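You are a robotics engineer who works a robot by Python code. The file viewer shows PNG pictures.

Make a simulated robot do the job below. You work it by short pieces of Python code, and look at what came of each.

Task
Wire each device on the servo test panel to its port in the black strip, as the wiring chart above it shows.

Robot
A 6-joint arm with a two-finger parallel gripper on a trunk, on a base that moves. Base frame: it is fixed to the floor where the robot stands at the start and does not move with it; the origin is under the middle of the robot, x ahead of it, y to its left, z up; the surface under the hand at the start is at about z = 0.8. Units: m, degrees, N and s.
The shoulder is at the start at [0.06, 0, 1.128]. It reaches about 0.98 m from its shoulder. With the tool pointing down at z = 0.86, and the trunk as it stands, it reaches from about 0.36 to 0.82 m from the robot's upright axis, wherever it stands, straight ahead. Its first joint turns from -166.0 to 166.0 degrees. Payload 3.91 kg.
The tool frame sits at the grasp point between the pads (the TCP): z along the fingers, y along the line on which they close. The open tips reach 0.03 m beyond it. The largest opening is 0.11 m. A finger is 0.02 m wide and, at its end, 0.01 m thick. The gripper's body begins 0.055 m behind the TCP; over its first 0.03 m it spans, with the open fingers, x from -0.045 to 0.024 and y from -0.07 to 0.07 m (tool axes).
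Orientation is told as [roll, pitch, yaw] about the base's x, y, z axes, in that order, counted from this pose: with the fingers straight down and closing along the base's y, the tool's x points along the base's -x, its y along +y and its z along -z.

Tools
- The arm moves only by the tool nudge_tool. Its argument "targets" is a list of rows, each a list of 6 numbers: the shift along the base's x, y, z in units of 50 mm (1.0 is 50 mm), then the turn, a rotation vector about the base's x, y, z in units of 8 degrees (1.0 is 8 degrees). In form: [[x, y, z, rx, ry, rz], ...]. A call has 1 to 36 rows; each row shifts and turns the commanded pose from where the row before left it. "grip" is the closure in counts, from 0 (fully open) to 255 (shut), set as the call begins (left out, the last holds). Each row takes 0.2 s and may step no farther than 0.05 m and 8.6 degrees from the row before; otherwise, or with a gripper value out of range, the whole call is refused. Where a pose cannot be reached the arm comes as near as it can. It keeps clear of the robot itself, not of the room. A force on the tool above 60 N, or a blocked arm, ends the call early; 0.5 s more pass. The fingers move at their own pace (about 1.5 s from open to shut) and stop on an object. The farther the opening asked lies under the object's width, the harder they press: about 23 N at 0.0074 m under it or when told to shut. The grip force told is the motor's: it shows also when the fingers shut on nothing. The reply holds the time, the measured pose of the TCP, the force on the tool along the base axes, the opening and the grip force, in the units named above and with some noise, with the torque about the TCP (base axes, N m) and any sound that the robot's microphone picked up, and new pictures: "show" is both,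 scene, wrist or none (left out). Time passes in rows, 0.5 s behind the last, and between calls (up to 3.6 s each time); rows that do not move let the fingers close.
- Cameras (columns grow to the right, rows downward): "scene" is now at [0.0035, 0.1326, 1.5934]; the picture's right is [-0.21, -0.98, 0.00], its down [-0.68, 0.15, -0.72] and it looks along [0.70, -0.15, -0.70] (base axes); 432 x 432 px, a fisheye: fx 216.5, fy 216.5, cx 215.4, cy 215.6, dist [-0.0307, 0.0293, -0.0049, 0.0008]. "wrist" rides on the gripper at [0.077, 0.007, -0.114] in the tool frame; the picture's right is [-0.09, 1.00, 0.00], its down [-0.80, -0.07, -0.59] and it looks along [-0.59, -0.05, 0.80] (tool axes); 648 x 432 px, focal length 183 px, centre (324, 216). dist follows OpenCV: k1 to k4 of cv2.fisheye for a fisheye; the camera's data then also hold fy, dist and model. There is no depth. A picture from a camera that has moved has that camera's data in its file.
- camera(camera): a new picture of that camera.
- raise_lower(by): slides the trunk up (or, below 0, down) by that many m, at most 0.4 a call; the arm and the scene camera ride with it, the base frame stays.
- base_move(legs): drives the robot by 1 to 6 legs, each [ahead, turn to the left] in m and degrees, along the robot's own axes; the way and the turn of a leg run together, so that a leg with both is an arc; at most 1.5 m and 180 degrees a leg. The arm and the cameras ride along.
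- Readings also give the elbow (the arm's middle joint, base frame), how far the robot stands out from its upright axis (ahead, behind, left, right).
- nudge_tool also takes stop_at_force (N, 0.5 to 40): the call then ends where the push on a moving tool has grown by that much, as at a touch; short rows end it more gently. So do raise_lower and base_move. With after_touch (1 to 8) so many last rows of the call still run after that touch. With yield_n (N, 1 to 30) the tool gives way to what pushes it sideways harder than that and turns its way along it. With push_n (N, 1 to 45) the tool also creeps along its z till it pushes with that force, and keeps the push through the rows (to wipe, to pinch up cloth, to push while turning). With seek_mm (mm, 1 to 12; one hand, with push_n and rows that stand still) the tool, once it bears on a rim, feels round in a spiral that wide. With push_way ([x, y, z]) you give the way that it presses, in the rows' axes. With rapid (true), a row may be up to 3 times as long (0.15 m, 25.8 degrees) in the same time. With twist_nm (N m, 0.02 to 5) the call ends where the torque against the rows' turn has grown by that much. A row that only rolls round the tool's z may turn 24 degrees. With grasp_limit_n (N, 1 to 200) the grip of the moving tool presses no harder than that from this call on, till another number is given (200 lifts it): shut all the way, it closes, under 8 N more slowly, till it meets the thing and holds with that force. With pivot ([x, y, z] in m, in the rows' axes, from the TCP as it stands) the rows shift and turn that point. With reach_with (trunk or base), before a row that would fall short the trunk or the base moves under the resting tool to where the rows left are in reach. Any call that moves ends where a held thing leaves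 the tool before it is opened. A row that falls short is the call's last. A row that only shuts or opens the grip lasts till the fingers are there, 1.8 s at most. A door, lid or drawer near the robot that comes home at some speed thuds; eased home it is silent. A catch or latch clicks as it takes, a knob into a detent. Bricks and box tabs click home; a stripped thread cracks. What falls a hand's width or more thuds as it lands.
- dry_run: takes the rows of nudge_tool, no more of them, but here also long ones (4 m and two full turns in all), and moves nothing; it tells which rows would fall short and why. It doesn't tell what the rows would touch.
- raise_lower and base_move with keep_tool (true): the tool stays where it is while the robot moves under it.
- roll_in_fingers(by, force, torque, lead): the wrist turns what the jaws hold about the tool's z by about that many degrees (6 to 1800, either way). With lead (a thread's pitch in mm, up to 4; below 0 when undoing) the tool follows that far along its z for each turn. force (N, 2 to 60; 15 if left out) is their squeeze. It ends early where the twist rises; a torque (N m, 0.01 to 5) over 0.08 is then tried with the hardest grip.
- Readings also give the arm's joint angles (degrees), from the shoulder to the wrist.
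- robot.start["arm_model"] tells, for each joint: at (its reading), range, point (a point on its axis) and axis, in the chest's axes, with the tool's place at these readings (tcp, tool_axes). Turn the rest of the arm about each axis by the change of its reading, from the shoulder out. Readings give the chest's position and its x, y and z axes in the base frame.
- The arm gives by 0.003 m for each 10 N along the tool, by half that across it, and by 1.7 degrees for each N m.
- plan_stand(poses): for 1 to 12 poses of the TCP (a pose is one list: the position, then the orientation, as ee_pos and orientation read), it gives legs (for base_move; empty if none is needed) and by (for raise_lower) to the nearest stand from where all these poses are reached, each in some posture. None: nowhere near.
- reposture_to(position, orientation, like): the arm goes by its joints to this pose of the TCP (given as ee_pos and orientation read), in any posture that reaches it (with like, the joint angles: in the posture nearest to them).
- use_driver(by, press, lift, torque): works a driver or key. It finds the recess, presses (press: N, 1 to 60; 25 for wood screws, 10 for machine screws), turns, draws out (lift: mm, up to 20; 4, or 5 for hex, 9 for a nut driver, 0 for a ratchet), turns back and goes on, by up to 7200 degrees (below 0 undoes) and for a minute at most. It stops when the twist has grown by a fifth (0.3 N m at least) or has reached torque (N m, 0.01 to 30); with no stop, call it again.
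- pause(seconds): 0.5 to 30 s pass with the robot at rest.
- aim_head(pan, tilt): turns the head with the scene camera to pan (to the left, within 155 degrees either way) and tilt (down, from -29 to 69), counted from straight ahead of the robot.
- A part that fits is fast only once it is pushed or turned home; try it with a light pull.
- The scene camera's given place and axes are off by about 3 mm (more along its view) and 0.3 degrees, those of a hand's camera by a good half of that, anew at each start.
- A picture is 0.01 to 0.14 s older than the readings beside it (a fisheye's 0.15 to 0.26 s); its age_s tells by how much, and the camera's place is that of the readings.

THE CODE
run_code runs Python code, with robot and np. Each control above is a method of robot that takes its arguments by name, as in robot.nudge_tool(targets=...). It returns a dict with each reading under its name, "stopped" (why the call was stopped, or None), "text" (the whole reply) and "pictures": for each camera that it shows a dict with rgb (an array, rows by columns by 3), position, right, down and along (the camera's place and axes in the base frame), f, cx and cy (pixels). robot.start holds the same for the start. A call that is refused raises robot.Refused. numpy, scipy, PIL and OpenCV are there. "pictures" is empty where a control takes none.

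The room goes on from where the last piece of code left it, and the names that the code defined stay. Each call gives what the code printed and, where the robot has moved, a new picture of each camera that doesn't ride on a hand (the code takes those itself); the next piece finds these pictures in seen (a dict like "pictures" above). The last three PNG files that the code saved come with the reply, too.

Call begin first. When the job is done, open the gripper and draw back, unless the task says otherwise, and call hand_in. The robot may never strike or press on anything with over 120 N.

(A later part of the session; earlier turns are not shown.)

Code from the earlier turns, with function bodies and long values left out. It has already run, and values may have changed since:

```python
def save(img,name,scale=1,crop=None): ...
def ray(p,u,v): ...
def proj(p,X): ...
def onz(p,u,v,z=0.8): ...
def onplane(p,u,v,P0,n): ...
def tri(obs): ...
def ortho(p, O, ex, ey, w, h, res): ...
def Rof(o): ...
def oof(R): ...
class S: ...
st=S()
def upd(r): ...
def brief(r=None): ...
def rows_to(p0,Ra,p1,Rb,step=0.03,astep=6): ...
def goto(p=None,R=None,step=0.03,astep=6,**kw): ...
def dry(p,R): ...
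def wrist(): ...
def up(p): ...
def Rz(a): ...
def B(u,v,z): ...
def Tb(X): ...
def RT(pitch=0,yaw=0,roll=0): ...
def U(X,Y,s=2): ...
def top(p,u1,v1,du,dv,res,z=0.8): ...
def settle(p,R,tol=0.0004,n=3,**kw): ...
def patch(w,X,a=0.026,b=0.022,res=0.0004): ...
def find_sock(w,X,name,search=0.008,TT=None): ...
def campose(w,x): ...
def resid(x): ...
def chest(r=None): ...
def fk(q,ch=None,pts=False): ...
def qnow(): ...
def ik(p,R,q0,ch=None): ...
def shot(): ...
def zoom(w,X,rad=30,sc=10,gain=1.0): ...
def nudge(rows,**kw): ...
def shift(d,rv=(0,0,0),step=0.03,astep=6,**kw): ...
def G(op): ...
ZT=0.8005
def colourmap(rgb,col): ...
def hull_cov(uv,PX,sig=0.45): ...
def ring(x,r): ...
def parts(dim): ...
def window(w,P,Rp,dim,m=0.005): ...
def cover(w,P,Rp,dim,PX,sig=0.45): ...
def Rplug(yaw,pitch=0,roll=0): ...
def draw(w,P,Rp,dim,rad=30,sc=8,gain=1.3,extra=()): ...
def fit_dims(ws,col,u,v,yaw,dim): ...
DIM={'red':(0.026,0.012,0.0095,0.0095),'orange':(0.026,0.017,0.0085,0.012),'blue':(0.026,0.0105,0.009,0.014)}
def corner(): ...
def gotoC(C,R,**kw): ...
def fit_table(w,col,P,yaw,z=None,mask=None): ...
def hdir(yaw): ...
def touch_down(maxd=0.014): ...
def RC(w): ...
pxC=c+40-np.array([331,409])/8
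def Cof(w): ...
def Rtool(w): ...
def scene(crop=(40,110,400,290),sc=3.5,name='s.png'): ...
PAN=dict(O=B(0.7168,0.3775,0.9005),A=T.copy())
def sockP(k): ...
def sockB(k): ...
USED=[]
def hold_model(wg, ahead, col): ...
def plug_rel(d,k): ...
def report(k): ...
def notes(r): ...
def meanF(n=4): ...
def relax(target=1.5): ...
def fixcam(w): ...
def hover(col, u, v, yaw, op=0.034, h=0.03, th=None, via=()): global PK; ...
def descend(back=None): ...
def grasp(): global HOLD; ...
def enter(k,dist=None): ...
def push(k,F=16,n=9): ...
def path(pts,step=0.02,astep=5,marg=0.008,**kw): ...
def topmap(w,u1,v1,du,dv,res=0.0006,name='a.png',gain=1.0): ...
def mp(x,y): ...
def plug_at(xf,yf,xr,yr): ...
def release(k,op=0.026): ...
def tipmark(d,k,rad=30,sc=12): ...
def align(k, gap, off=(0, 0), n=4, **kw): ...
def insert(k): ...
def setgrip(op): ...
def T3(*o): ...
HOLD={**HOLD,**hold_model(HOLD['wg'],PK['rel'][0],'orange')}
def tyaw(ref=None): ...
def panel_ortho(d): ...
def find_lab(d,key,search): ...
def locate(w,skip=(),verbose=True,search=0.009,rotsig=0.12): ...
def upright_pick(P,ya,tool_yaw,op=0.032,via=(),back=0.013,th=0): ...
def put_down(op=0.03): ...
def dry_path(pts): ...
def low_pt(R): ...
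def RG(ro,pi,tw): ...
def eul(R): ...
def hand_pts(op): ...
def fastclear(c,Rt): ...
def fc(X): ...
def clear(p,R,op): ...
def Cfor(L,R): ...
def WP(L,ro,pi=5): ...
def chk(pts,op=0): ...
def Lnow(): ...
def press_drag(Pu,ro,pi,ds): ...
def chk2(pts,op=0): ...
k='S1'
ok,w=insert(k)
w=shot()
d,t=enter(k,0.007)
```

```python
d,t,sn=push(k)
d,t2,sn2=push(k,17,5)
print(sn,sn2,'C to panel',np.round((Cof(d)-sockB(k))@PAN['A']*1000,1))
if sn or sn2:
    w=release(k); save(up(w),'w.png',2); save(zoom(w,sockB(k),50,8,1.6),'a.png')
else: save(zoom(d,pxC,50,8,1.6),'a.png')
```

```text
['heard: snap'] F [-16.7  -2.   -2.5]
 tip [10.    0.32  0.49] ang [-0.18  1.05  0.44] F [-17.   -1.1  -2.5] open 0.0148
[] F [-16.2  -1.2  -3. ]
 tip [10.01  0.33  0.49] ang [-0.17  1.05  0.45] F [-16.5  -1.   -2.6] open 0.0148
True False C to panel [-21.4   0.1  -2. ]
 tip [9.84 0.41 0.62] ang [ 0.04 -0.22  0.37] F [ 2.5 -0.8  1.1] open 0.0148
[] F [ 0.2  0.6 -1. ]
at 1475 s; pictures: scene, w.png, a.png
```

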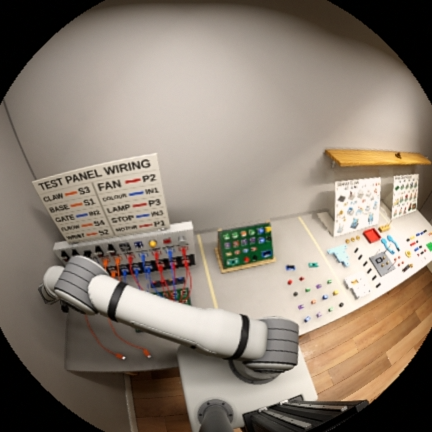

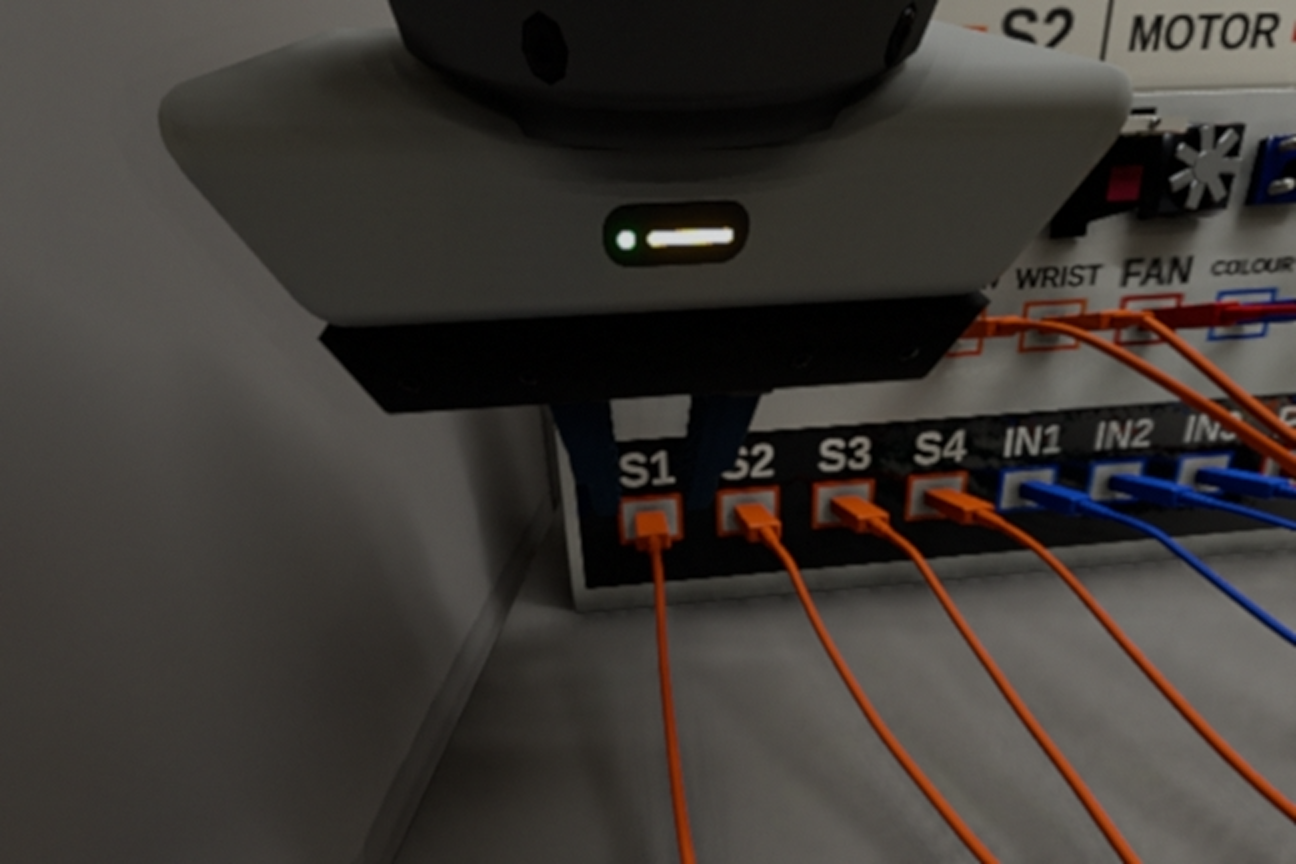

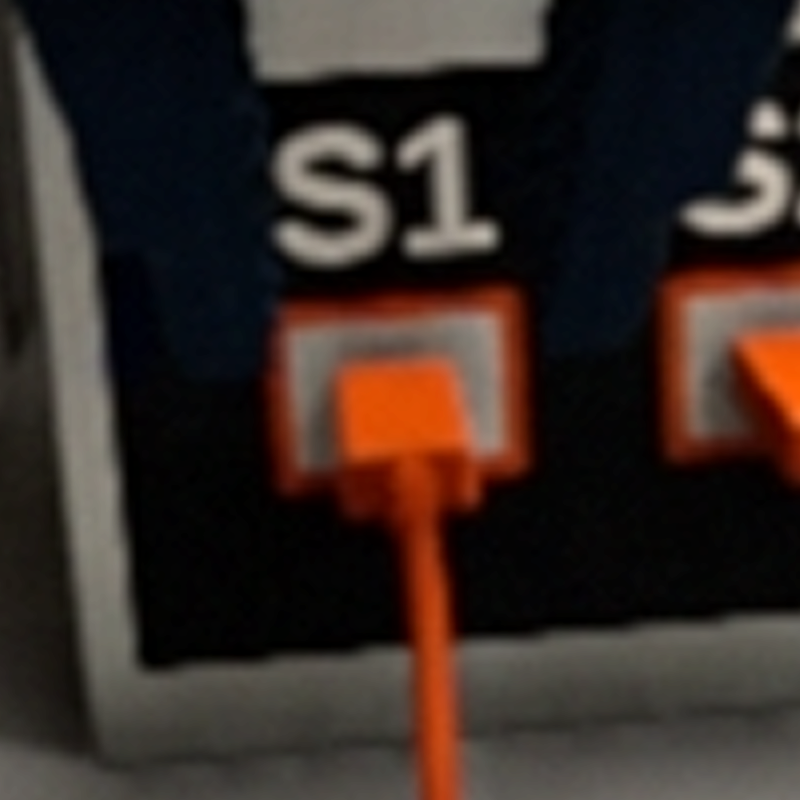

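```python
pts=[((0.60,0.60,1.02),30,0),((0.50,0.52,1.0),10,0),((0.47,0.47,0.98),0,0)]
chk2(pts,0.026); path(pts)
w=shot(); topmap(w,0.70,0.70,0.42,0.50,0.0005,'a.png',1.5); save(up(w),'w.png',2)
```

```text
[0.6  0.6  1.02] 30 0 {'panel': 0.036, 'wall': 0.025} [-70.  47.  76. -37.  52.  91.] min|q6| 46 lim False 0.0
[0.5  0.52 1.  ] 10 0 {} [-69.  36.  96. -13.  45.  77.] min|q6| 45 lim False 0.0
[0.47 0.47 0.98] 0 0 {} [-66.  33. 105.   0.  42.  65.] min|q6| 42 lim False 0.0
at 1480 s; pictures: scene, a.png, w.png
```

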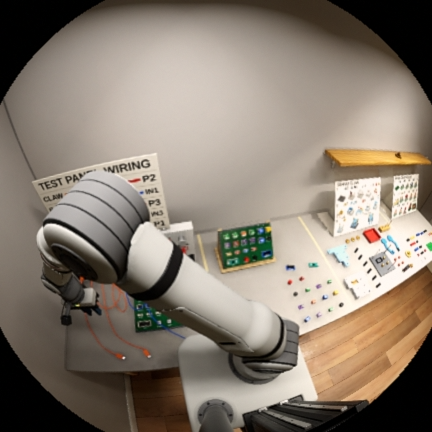

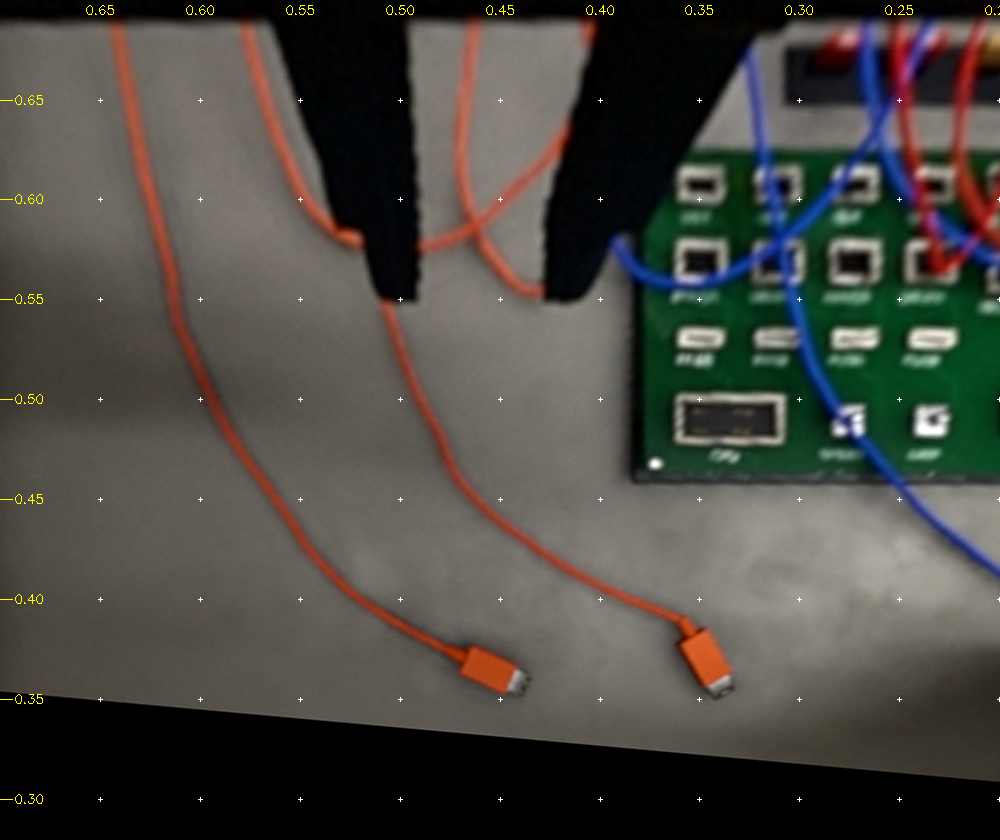

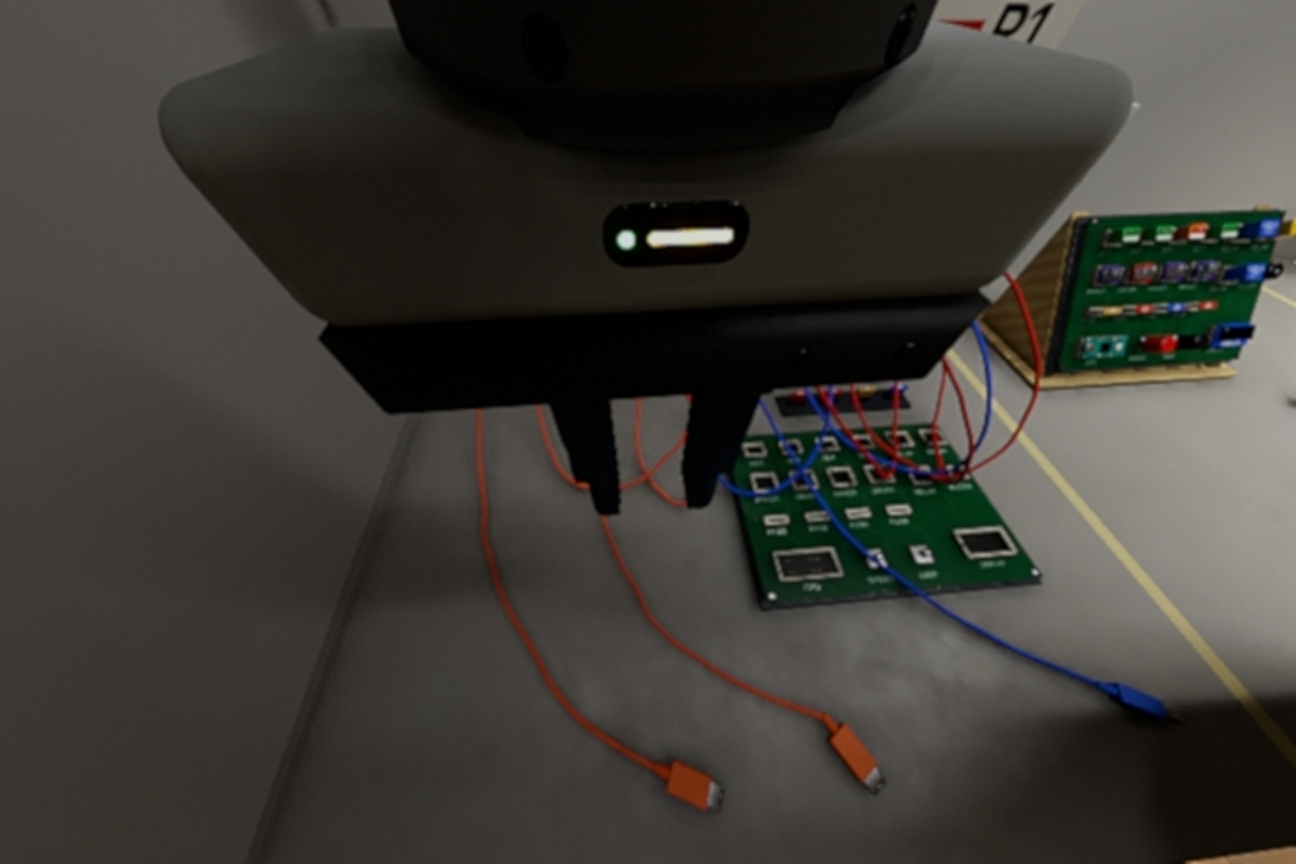

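```python
u,v,ya=plug_at(510,680,467,660); print(u,v,ya)
P,ya,e=fit_table(w,'orange',B(u,v,ZT+0.004),ya); print(np.round(Tb(P),4),ya,e)
ty=(ya+360)%360-180
chk2([((0.40,0.46,0.90),0,ty),((0.365,0.455,0.81),0,ty)],0.036)
path([((0.365,0.455,0.87),0,ty)],grip=G(0.036))
w=shot(); P,ya,e=fit_table(w,'orange',P,ya); print(np.round(Tb(P),4),ya,e); ty=(ya+360)%360-180
save(draw(w,P,Rplug(ya),DIM['orange'],rad=40,sc=8,gain=1.6),'b.png')
im=upright_pick(P,ya,ty,op=0.036); save(im,'a.png')
```

```text
0.35999999999999993 0.44499999999999995 -114.94390526342463
[0.3604 0.4451 0.8038] -114.78358146802233 0.1409938947485023
[0.4  0.46 0.9 ] 0 65.21641853197767 {} [-74.  39. 112.   0.  30.   8.] min|q6| 30 lim False 0.0
[0.365 0.455 0.81 ] 0 65.21641853197767 {} [-78.  49. 112.   0.  19.  12.] min|q6| 19 lim False 0.0
[0.3592 0.4463 0.8038] -115.43344610519567 0.16591051115836805
touch [0.3602 0.4487 0.7998]
t 1491.5 pos [0.4654, 0.356, 0.8303] ori [0.0, -0.2, 50.9] F [0.1, -0.3, -0.5] T [-0.01, 0.01, -0.03] open 0.0151 gf 22.8 stop None
at 1493 s; pictures: scene, b.png, a.png
```

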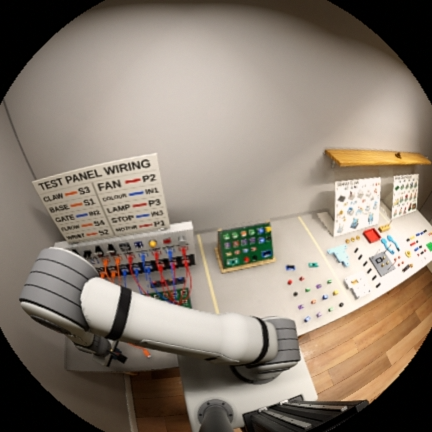

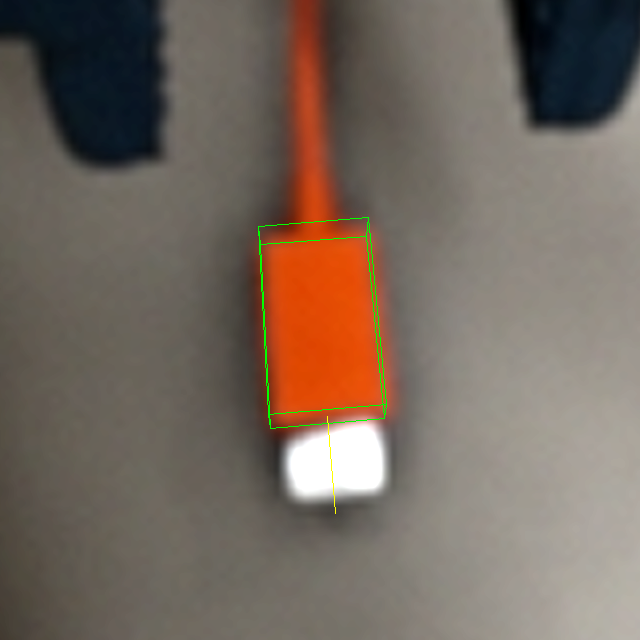

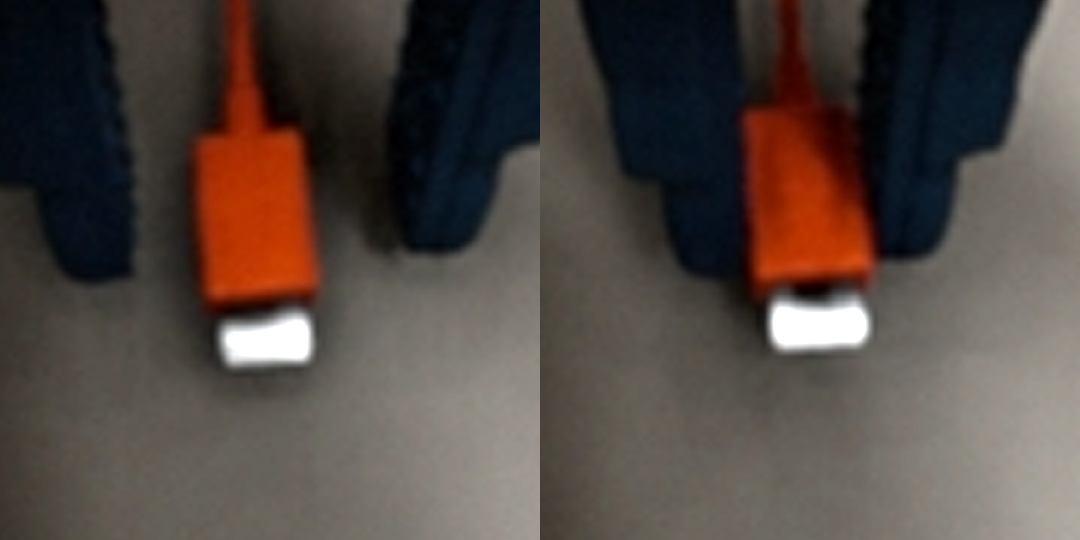

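```python
path([((0.345,0.48,0.82),0,35),((0.338,0.495,0.815),0,5)],step=0.008,astep=4)
put_down(0.036); w=shot()
P,ya,e=fit_table(w,'orange',B(0.336,0.493,ZT+0.004),195); print(np.round(Tb(P),4),ya,e)
save(draw(w,P,Rplug(ya),DIM['orange'],rad=40,sc=8,gain=1.6),'b.png'); save(up(w),'w.png',2)
Pt=Tb(P); Cc=Tb(P-hdir(ya)*0.0205)
via=[((0.38,0.48,0.92),0,20),((0.38,0.48,0.92),0,90),((0.38,0.48,0.92),10,160),((0.37,0.49,0.90),30,ya)]
chk2(via+[((Cc[0],Cc[1],0.86),42,ya),((Cc[0],Cc[1],0.801),42,ya)],0.034)
```

```text
touch [0.3382 0.4954 0.8005]
[0.3304 0.4893 0.8038] 202.44064884906476 0.15313068765019622
[0.38 0.48 0.92] 0 20 {} [-76.  37. 110.   0.  33.  55.] min|q6| 26 lim False 0.0
[0.38 0.48 0.92] 0 90 {} [-77.  38. 109.   0.  33. -14.] min|q6| 33 lim False 0.0
[0.38 0.48 0.92] 10 160 {} [ -73.   37.  111.   19.   33. -103.] min|q6| 30 lim False 0.0
[0.37 0.49 0.9 ] 30 202.44064884906476 {} [ -69.   49.   95.   24.   61. -151.] min|q6| 35 lim False 0.0
[0.349 0.497 0.86 ] 42 202.44064884906476 {} [ -69.   59.   86.   30.   70. -154.] min|q6| 64 lim False 0.0
[0.349 0.497 0.801] 42 202.44064884906476 {'table': 0.043} [ -69.   66.   83.   31.   67. -156.] min|q6| 67 lim False 0.0
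at 1504 s; pictures: scene, b.png, w.png
```

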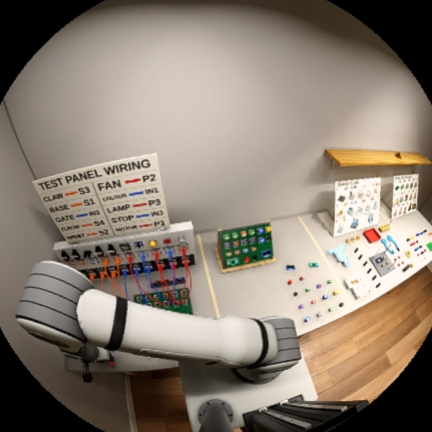

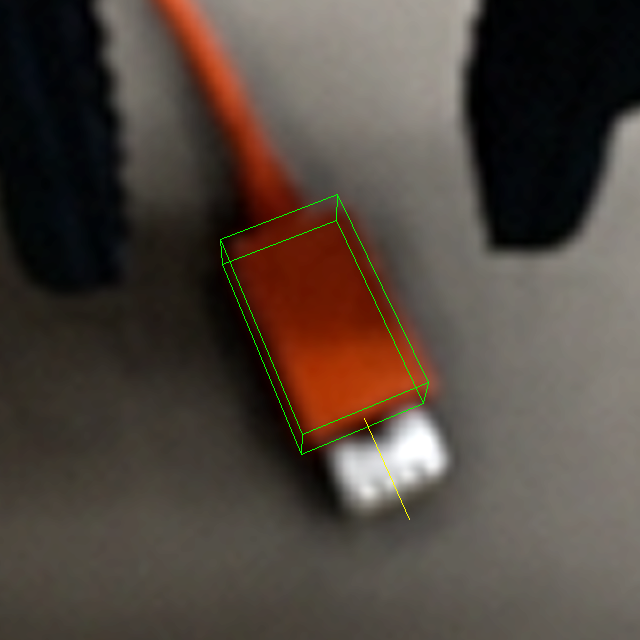

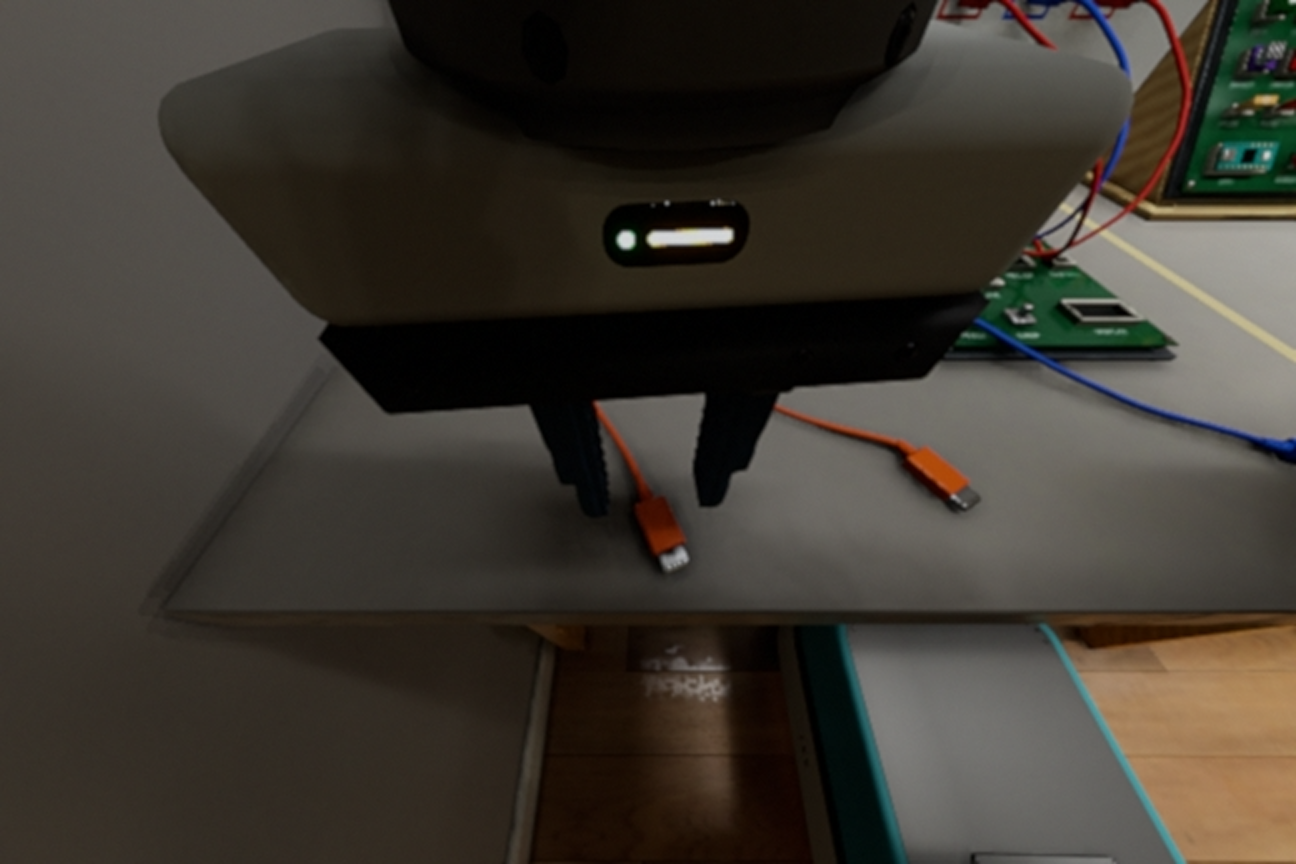

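```python
setgrip(0.034)
w=hover('orange',Pt[0],Pt[1],ya,op=0.034,via=via); save(PK['im'],'c.png')
w=descend(0.0205); save(PK['im2'],'b.png')
im=grasp(); save(im,'a.png')
```

```text
plug [0.3289 0.4867 0.8038] 201.8 res 0.168 q [-68.3, 61.9, 0.0, 85.6, 30.5, 67.8, -155.9]
 touch z 0.8003 rel mm [26.7 -0.4  3.3] yaw -1.3 res 0.24
 touch z 0.7997 rel mm [19.5 -0.2  3.3] yaw -1.2 res 0.246
t 1526.6 pos [0.4641, 0.3992, 0.8489] ori [0.1, -42.4, -172.1] F [0.4, 0.5, 0.5] T [0.0, 0.04, 0.02] open 0.0151 gf 22.8 stop None
at 1527 s; pictures: scene, c.png, b.png, a.png
```

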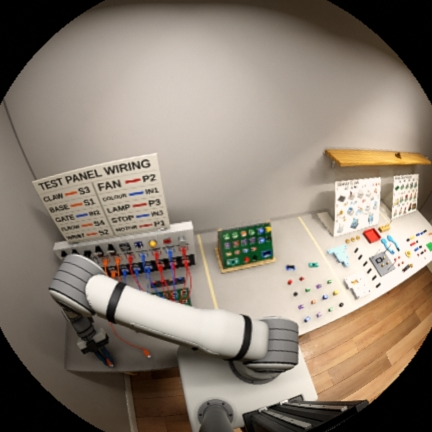

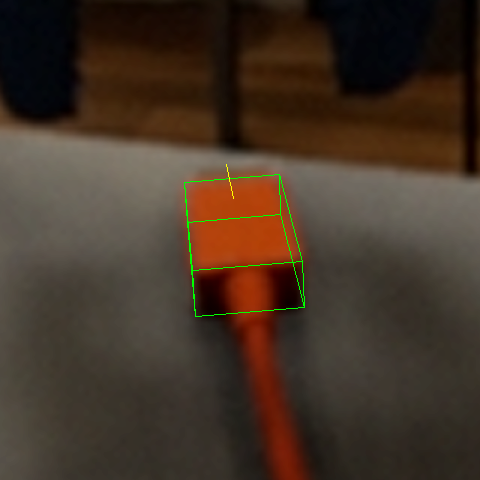

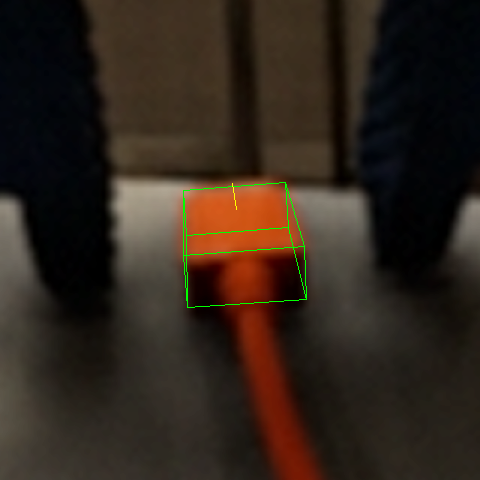

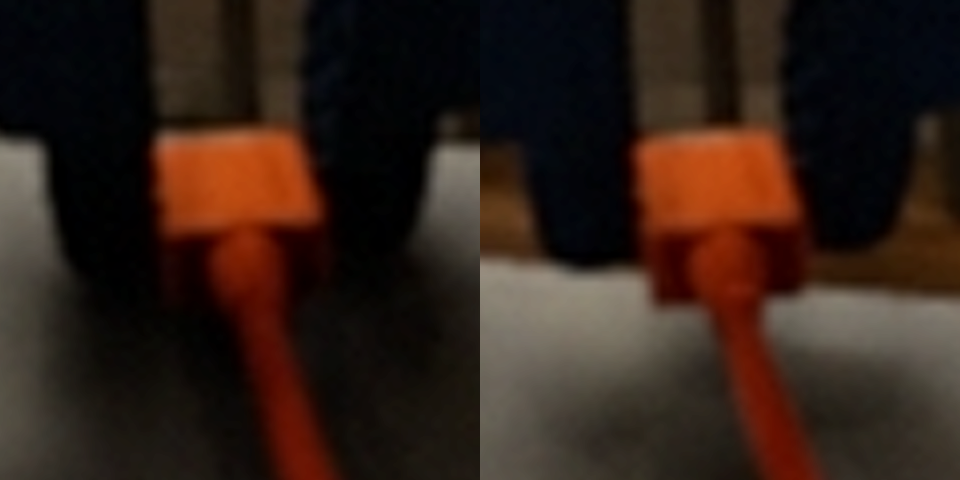

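```python
k='BASE'; kv=Tb(sockB(k)); print(kv)
pts=[((0.39,0.51,0.90),38,195),((0.44,0.53,0.94),30,150),((0.50,0.56,0.96),20,90),((0.56,0.58,0.96),20,40),((0.60,0.575,0.955),35,10),((0.65,kv[1],kv[2]-0.002),42,0)]
chk2(pts,0.015)
path(pts,step=0.01,astep=4); brief()
w=shot(); save(up(w),'w.png',2); save(np.hstack([zoom(HOLD['wl'],pxC+[0,3],30,8,1.6),zoom(w,pxC+[0,3],30,8,1.6)]),'a.png')
```

```text
[0.7259 0.5686 0.9427]
[0.39 0.51 0.9 ] 38 195 {} [ -65.   54.   87.   30.   69. -149.] min|q6| 67 lim False 0.0
[0.44 0.53 0.94] 30 150 {} [ -61.   42.  100.   44.   46. -123.] min|q6| 46 lim False 0.0
[0.5  0.56 0.96] 20 90 {} [-65.  38. 101.  21.  24. -44.] min|q6| 24 lim False 0.0
[0.56 0.58 0.96] 20 40 {} [-66.  43.  91. -18.  29.  40.] min|q6| 22 lim False 0.0
[0.6   0.575 0.955] 35 10 {} [-70.  47.  90. -55.  37. 102.] min|q6| 28 lim False 0.0
[0.65  0.569 0.941] 42 0 {} [-68.  52.  84. -62.  44. 114.] min|q6| 39 lim False 0.0
t 1540.5 pos [0.7565, 0.3963, 0.9705] ori [0.1, -42.0, -14.3] F [-1.4, -0.9, -0.4] T [-0.02, -0.02, -0.02] open 0.015 gf 23.6 stop None
at 1541 s; pictures: scene, w.png, a.png
```

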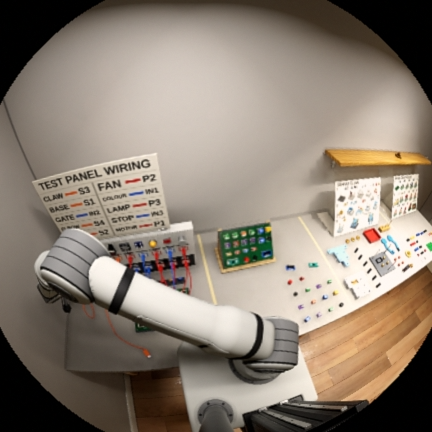

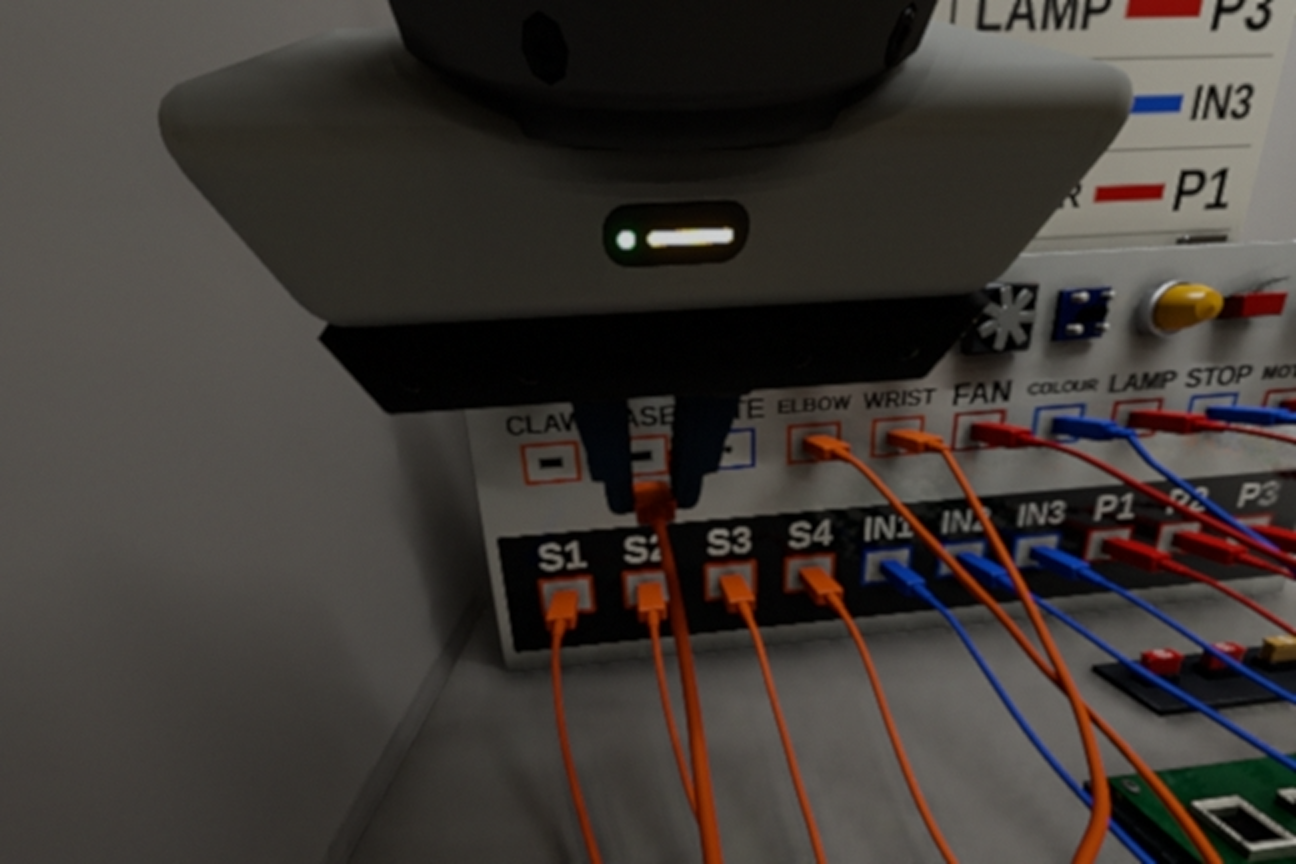

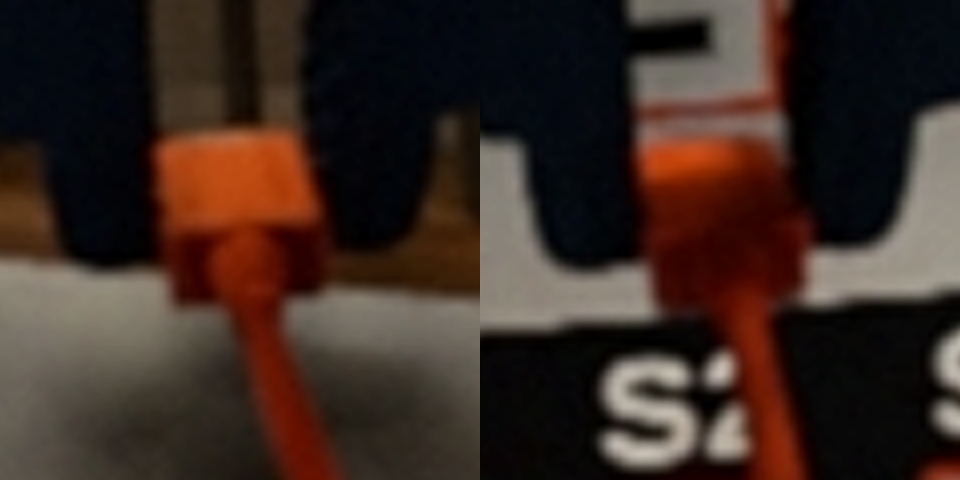

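```python
print({k_:(np.round(v_,4) if isinstance(v_,np.ndarray) else v_) for k_,v_ in HOLD.items() if k_ not in('wg','wl')})
save(np.hstack([zoom(HOLD['wg'],pxC+[0,3],20,12,2.0),zoom(HOLD['wl'],pxC+[0,3],20,12,2.0),zoom(w,pxC+[0,3],20,12,2.4)]),'a.png')
```

```text
{'P': array([-0.001 , -0.0258,  0.1663]), 'R': array([[ 0.0628,  0.9963,  0.0587],
       [ 0.1924, -0.0698,  0.9788],
       [ 0.9793, -0.0502, -0.1961]]), 'col': 'orange'}
at 1541 s; pictures: a.png
```

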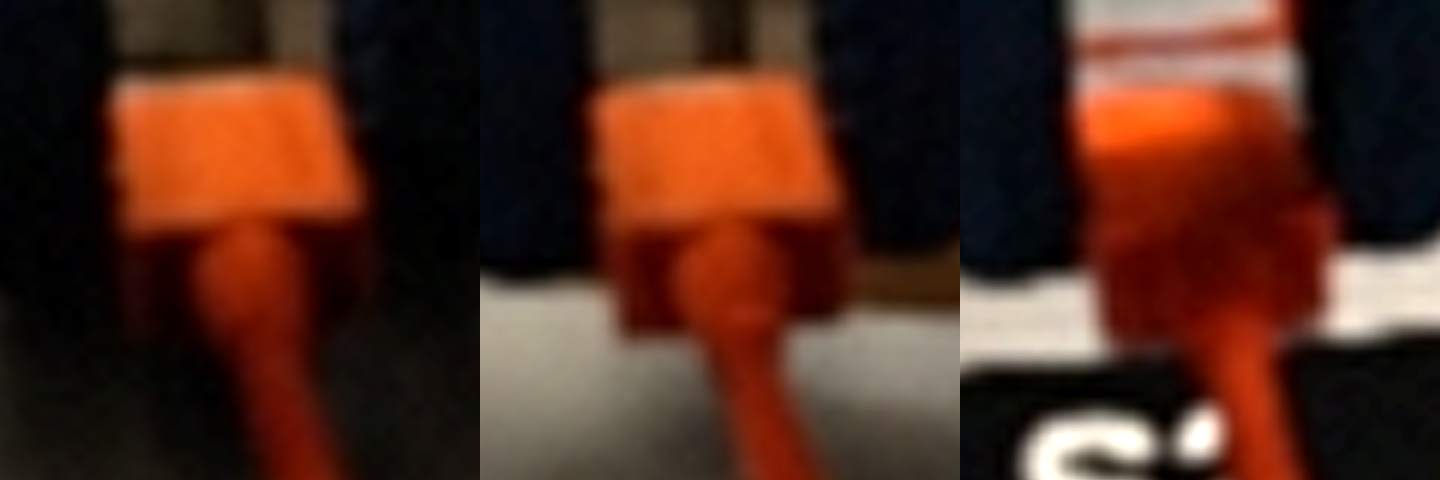

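```python
d=align(k,0.003,(0.0003,0.0011))
w=shot(); d=locate(w,skip=USED+[k]); print(plug_rel(d,k)[:2]); save(zoom(w,pxC,50,8,1.6),'a.png'); save(tipmark(d,k),'b.png')
```

```text
locate n 11 err 0.05 0.25 shift mm [ 0.4 -0.5  0.7] rot [-0.06  0.1   0.05]
 tip [-45.37  -1.93   0.24] ang [ 0.13  0.47 -0.08]
 tip [-8.32  0.3   2.21] est [-8.32  0.3   2.21] ang [ 0.11  0.45 -0.1 ]
 tip [-7.31  0.25  0.93] est [-7.15  0.27  1.01] ang [ 0.12  0.46 -0.08]
 tip [-5.71  0.4   0.18] est [-5.24  0.33  0.79] ang [ 0.12  0.44 -0.09]
 tip [-2.9   1.02  1.09] est [-2.97  0.48  1.1 ] ang [ 0.11  0.46 -0.09]
locate n 10 err 0.12 0.39 shift mm [-1.1 -1.2 -1.4] rot [-0.08  0.01  0.05]
(array([-0.003 ,  0.0001,  0.0008]), array([ 0.1255,  0.4654, -0.0982]))
at 1548 s; pictures: scene, a.png, b.png
```

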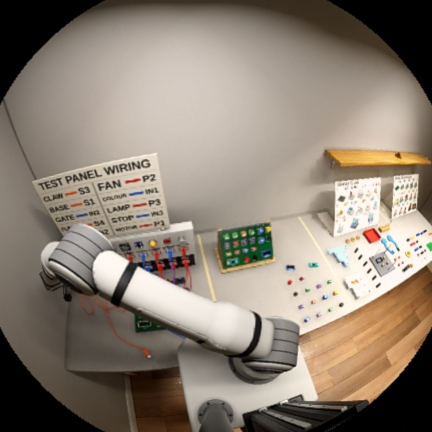

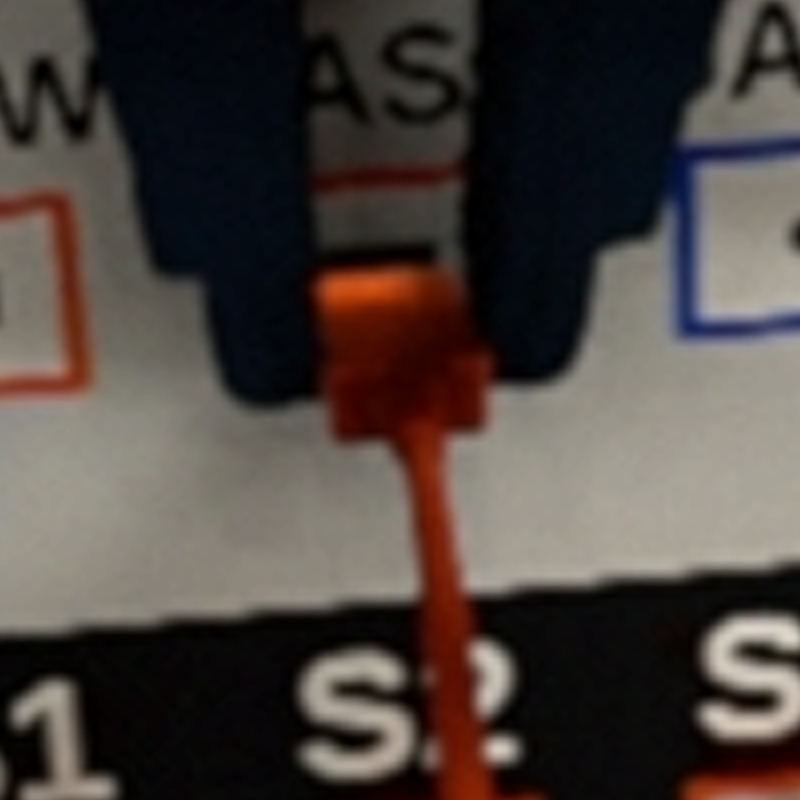

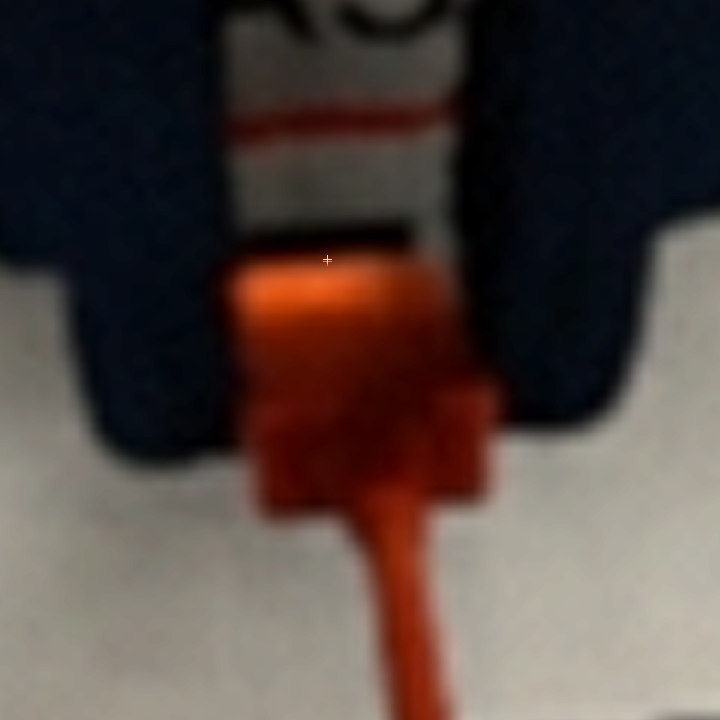

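```python
shift([0,0,0.0004])
ok,w=insert(k); print(ok); save(up(w),'w.png',2); save(zoom(w,sockB(k),50,8,1.6),'a.png'); brief()
```

```text
["stopped in row 19: the force on the tool changed by as much as was asked; the commanded pose now lies on the row's line, as far along as the tool got"] F [-1.1 -0.5  0.1]
 tip [ 7.8  -0.37  0.68] ang [0.2  0.54 0.08] F [-0.1  0.7 -1. ] open 0.015
['heard: snap'] F [-15.8  -0.   -3.1]
 tip [13.05 -0.25  0.51] ang [0.06 1.3  0.01] F [-15.8   0.3  -2. ] open 0.015
[] F [-15.5   0.1  -2.2]
 tip [13.09 -0.24  0.51] ang [0.06 1.31 0.01] F [-16.3   0.4  -2.1] open 0.015
C to panel [-18.5  -0.2  -1.9]
 tip [13.14 -0.25  0.53] ang [0.02 0.65 0.07] F [ 2.3  1.7 -0.1] open 0.015
[] F [-0.7 -0.5 -0.3]
True
t 1565.9 pos [0.7866, 0.3899, 0.9979] ori [0.0, -41.8, -14.1] F [-0.8, 0.0, 0.2] T [-0.06, 0.03, 0.0] open 0.0257 gf 0.0 stop None
at 1566 s; pictures: scene, w.png, a.png
```

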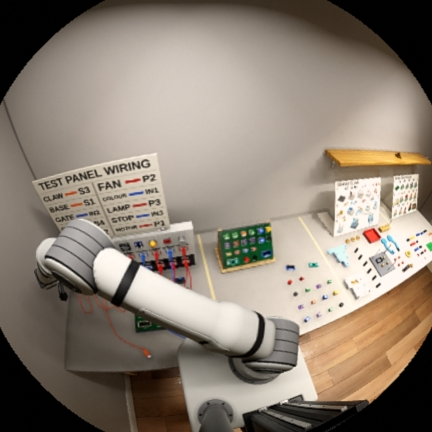

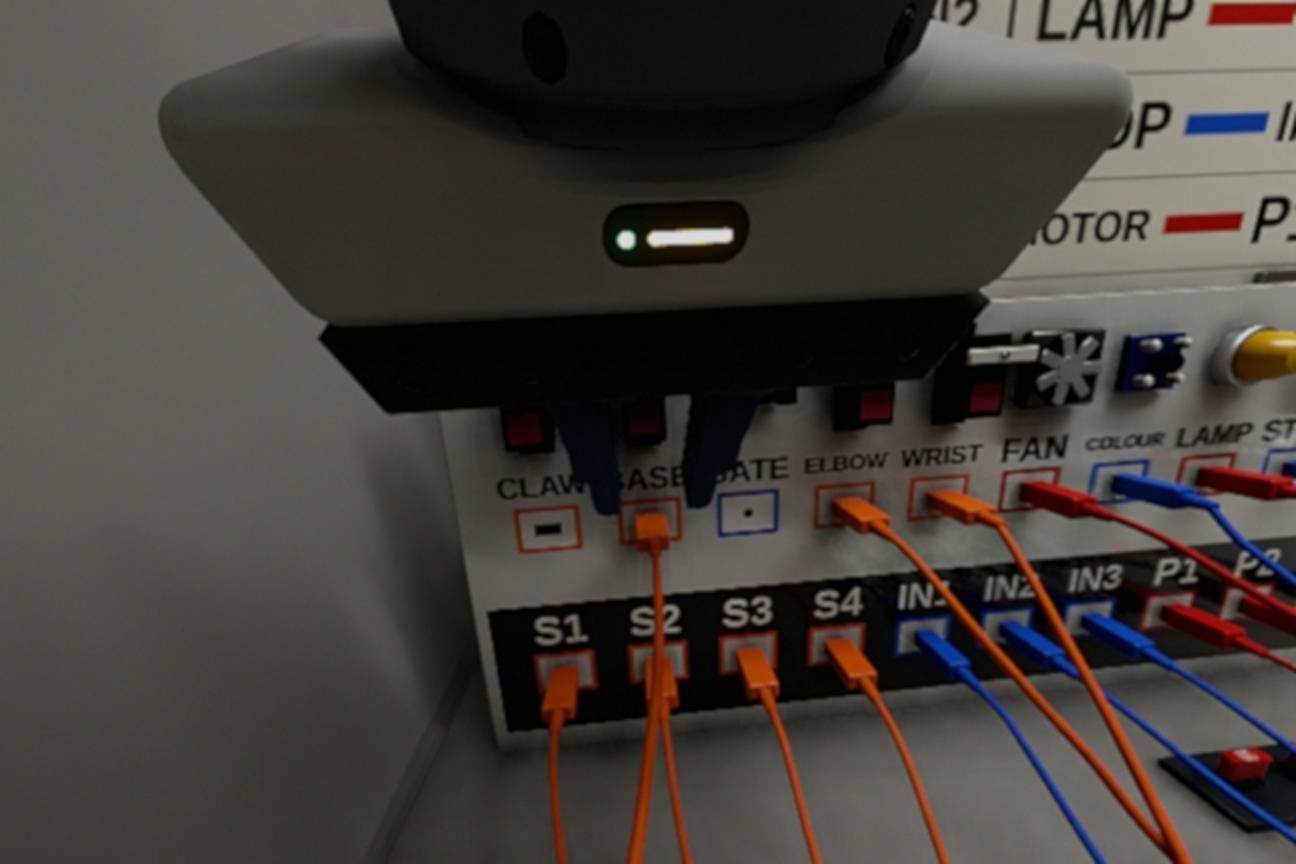

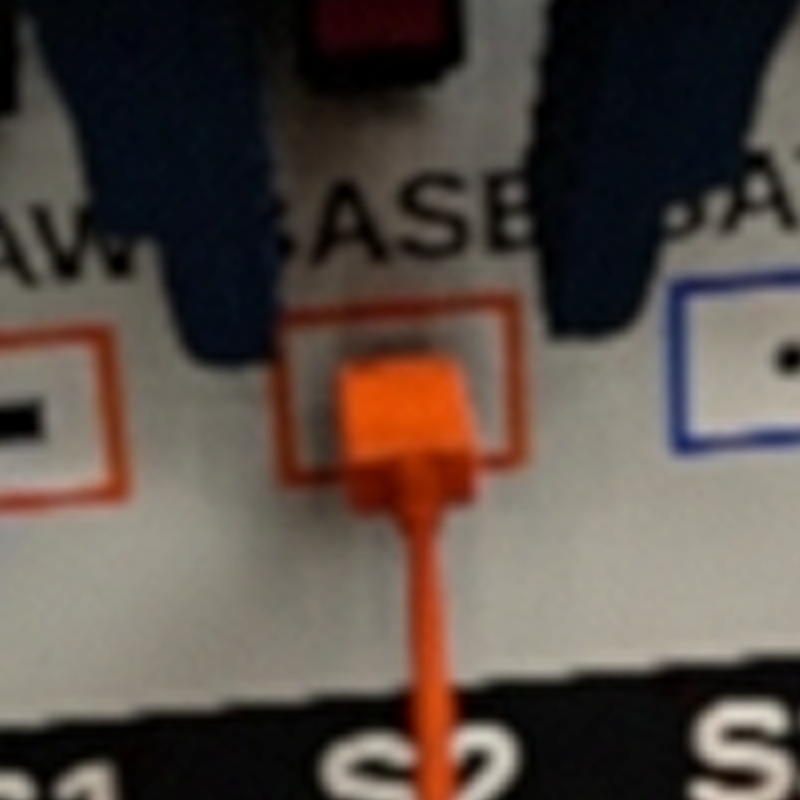

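```python
pts=[((0.62,0.56,1.04),30,0),((0.52,0.50,1.03),10,0),((0.46,0.44,1.0),0,0)]
chk2(pts,0.026); path(pts)
w=shot(); topmap(w,0.70,0.70,0.42,0.50,0.0005,'a.png',1.5); save(up(w),'w.png',2)
P,ya,e=fit_table(w,'orange',B(0.361,0.341,ZT+0.004),208); print(np.round(Tb(P),4),ya,e)
Pt=Tb(P); Cc=Tb(P-hdir(ya)*0.0205)
via=[((0.40,0.42,0.96),0,90),((0.39,0.40,0.95),10,160),((0.38,0.37,0.91),30,ya)]
chk2(via+[((Cc[0],Cc[1],0.86),42,ya),((Cc[0],Cc[1],0.801),42,ya)],0.034)
```

```text
[0.62 0.56 1.04] 30 0 {'panel': 0.007} [-67.  41.  84. -37.  49.  90.] min|q6| 45 lim False 0.0
[0.52 0.5  1.03] 10 0 {} [-66.  32.  98. -13.  47.  74.] min|q6| 47 lim False 0.0
[0.46 0.44 1.  ] 0 0 {} [-66.  28. 111.   0.  41.  65.] min|q6| 41 lim False 0.0
[0.3608 0.3422 0.8038] 210.46603770875942 0.13010565565095855
[0.4  0.42 0.96] 0 90 {} [-73.  28. 119.  -0.  33. -18.] min|q6| 33 lim False 0.0
[0.39 0.4  0.95] 10 160 {} [ -69.   27.  125.   20.   30. -110.] min|q6| 29 lim False 0.0
[0.38 0.37 0.91] 30 210.46603770875942 {} [ -64.   40.  115.   20.   53. -163.] min|q6| 32 lim False 0.0
[0.378 0.353 0.86 ] 42 210.46603770875942 {} [ -61.   51.  109.   22.   60. -169.] min|q6| 56 lim False 0.0
[0.378 0.353 0.801] 42 210.46603770875942 {'table': 0.043} [ -61.   59.  106.   24.   56. -171.] min|q6| 56 lim False 0.0
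at 1570 s; pictures: scene, a.png, w.png
```

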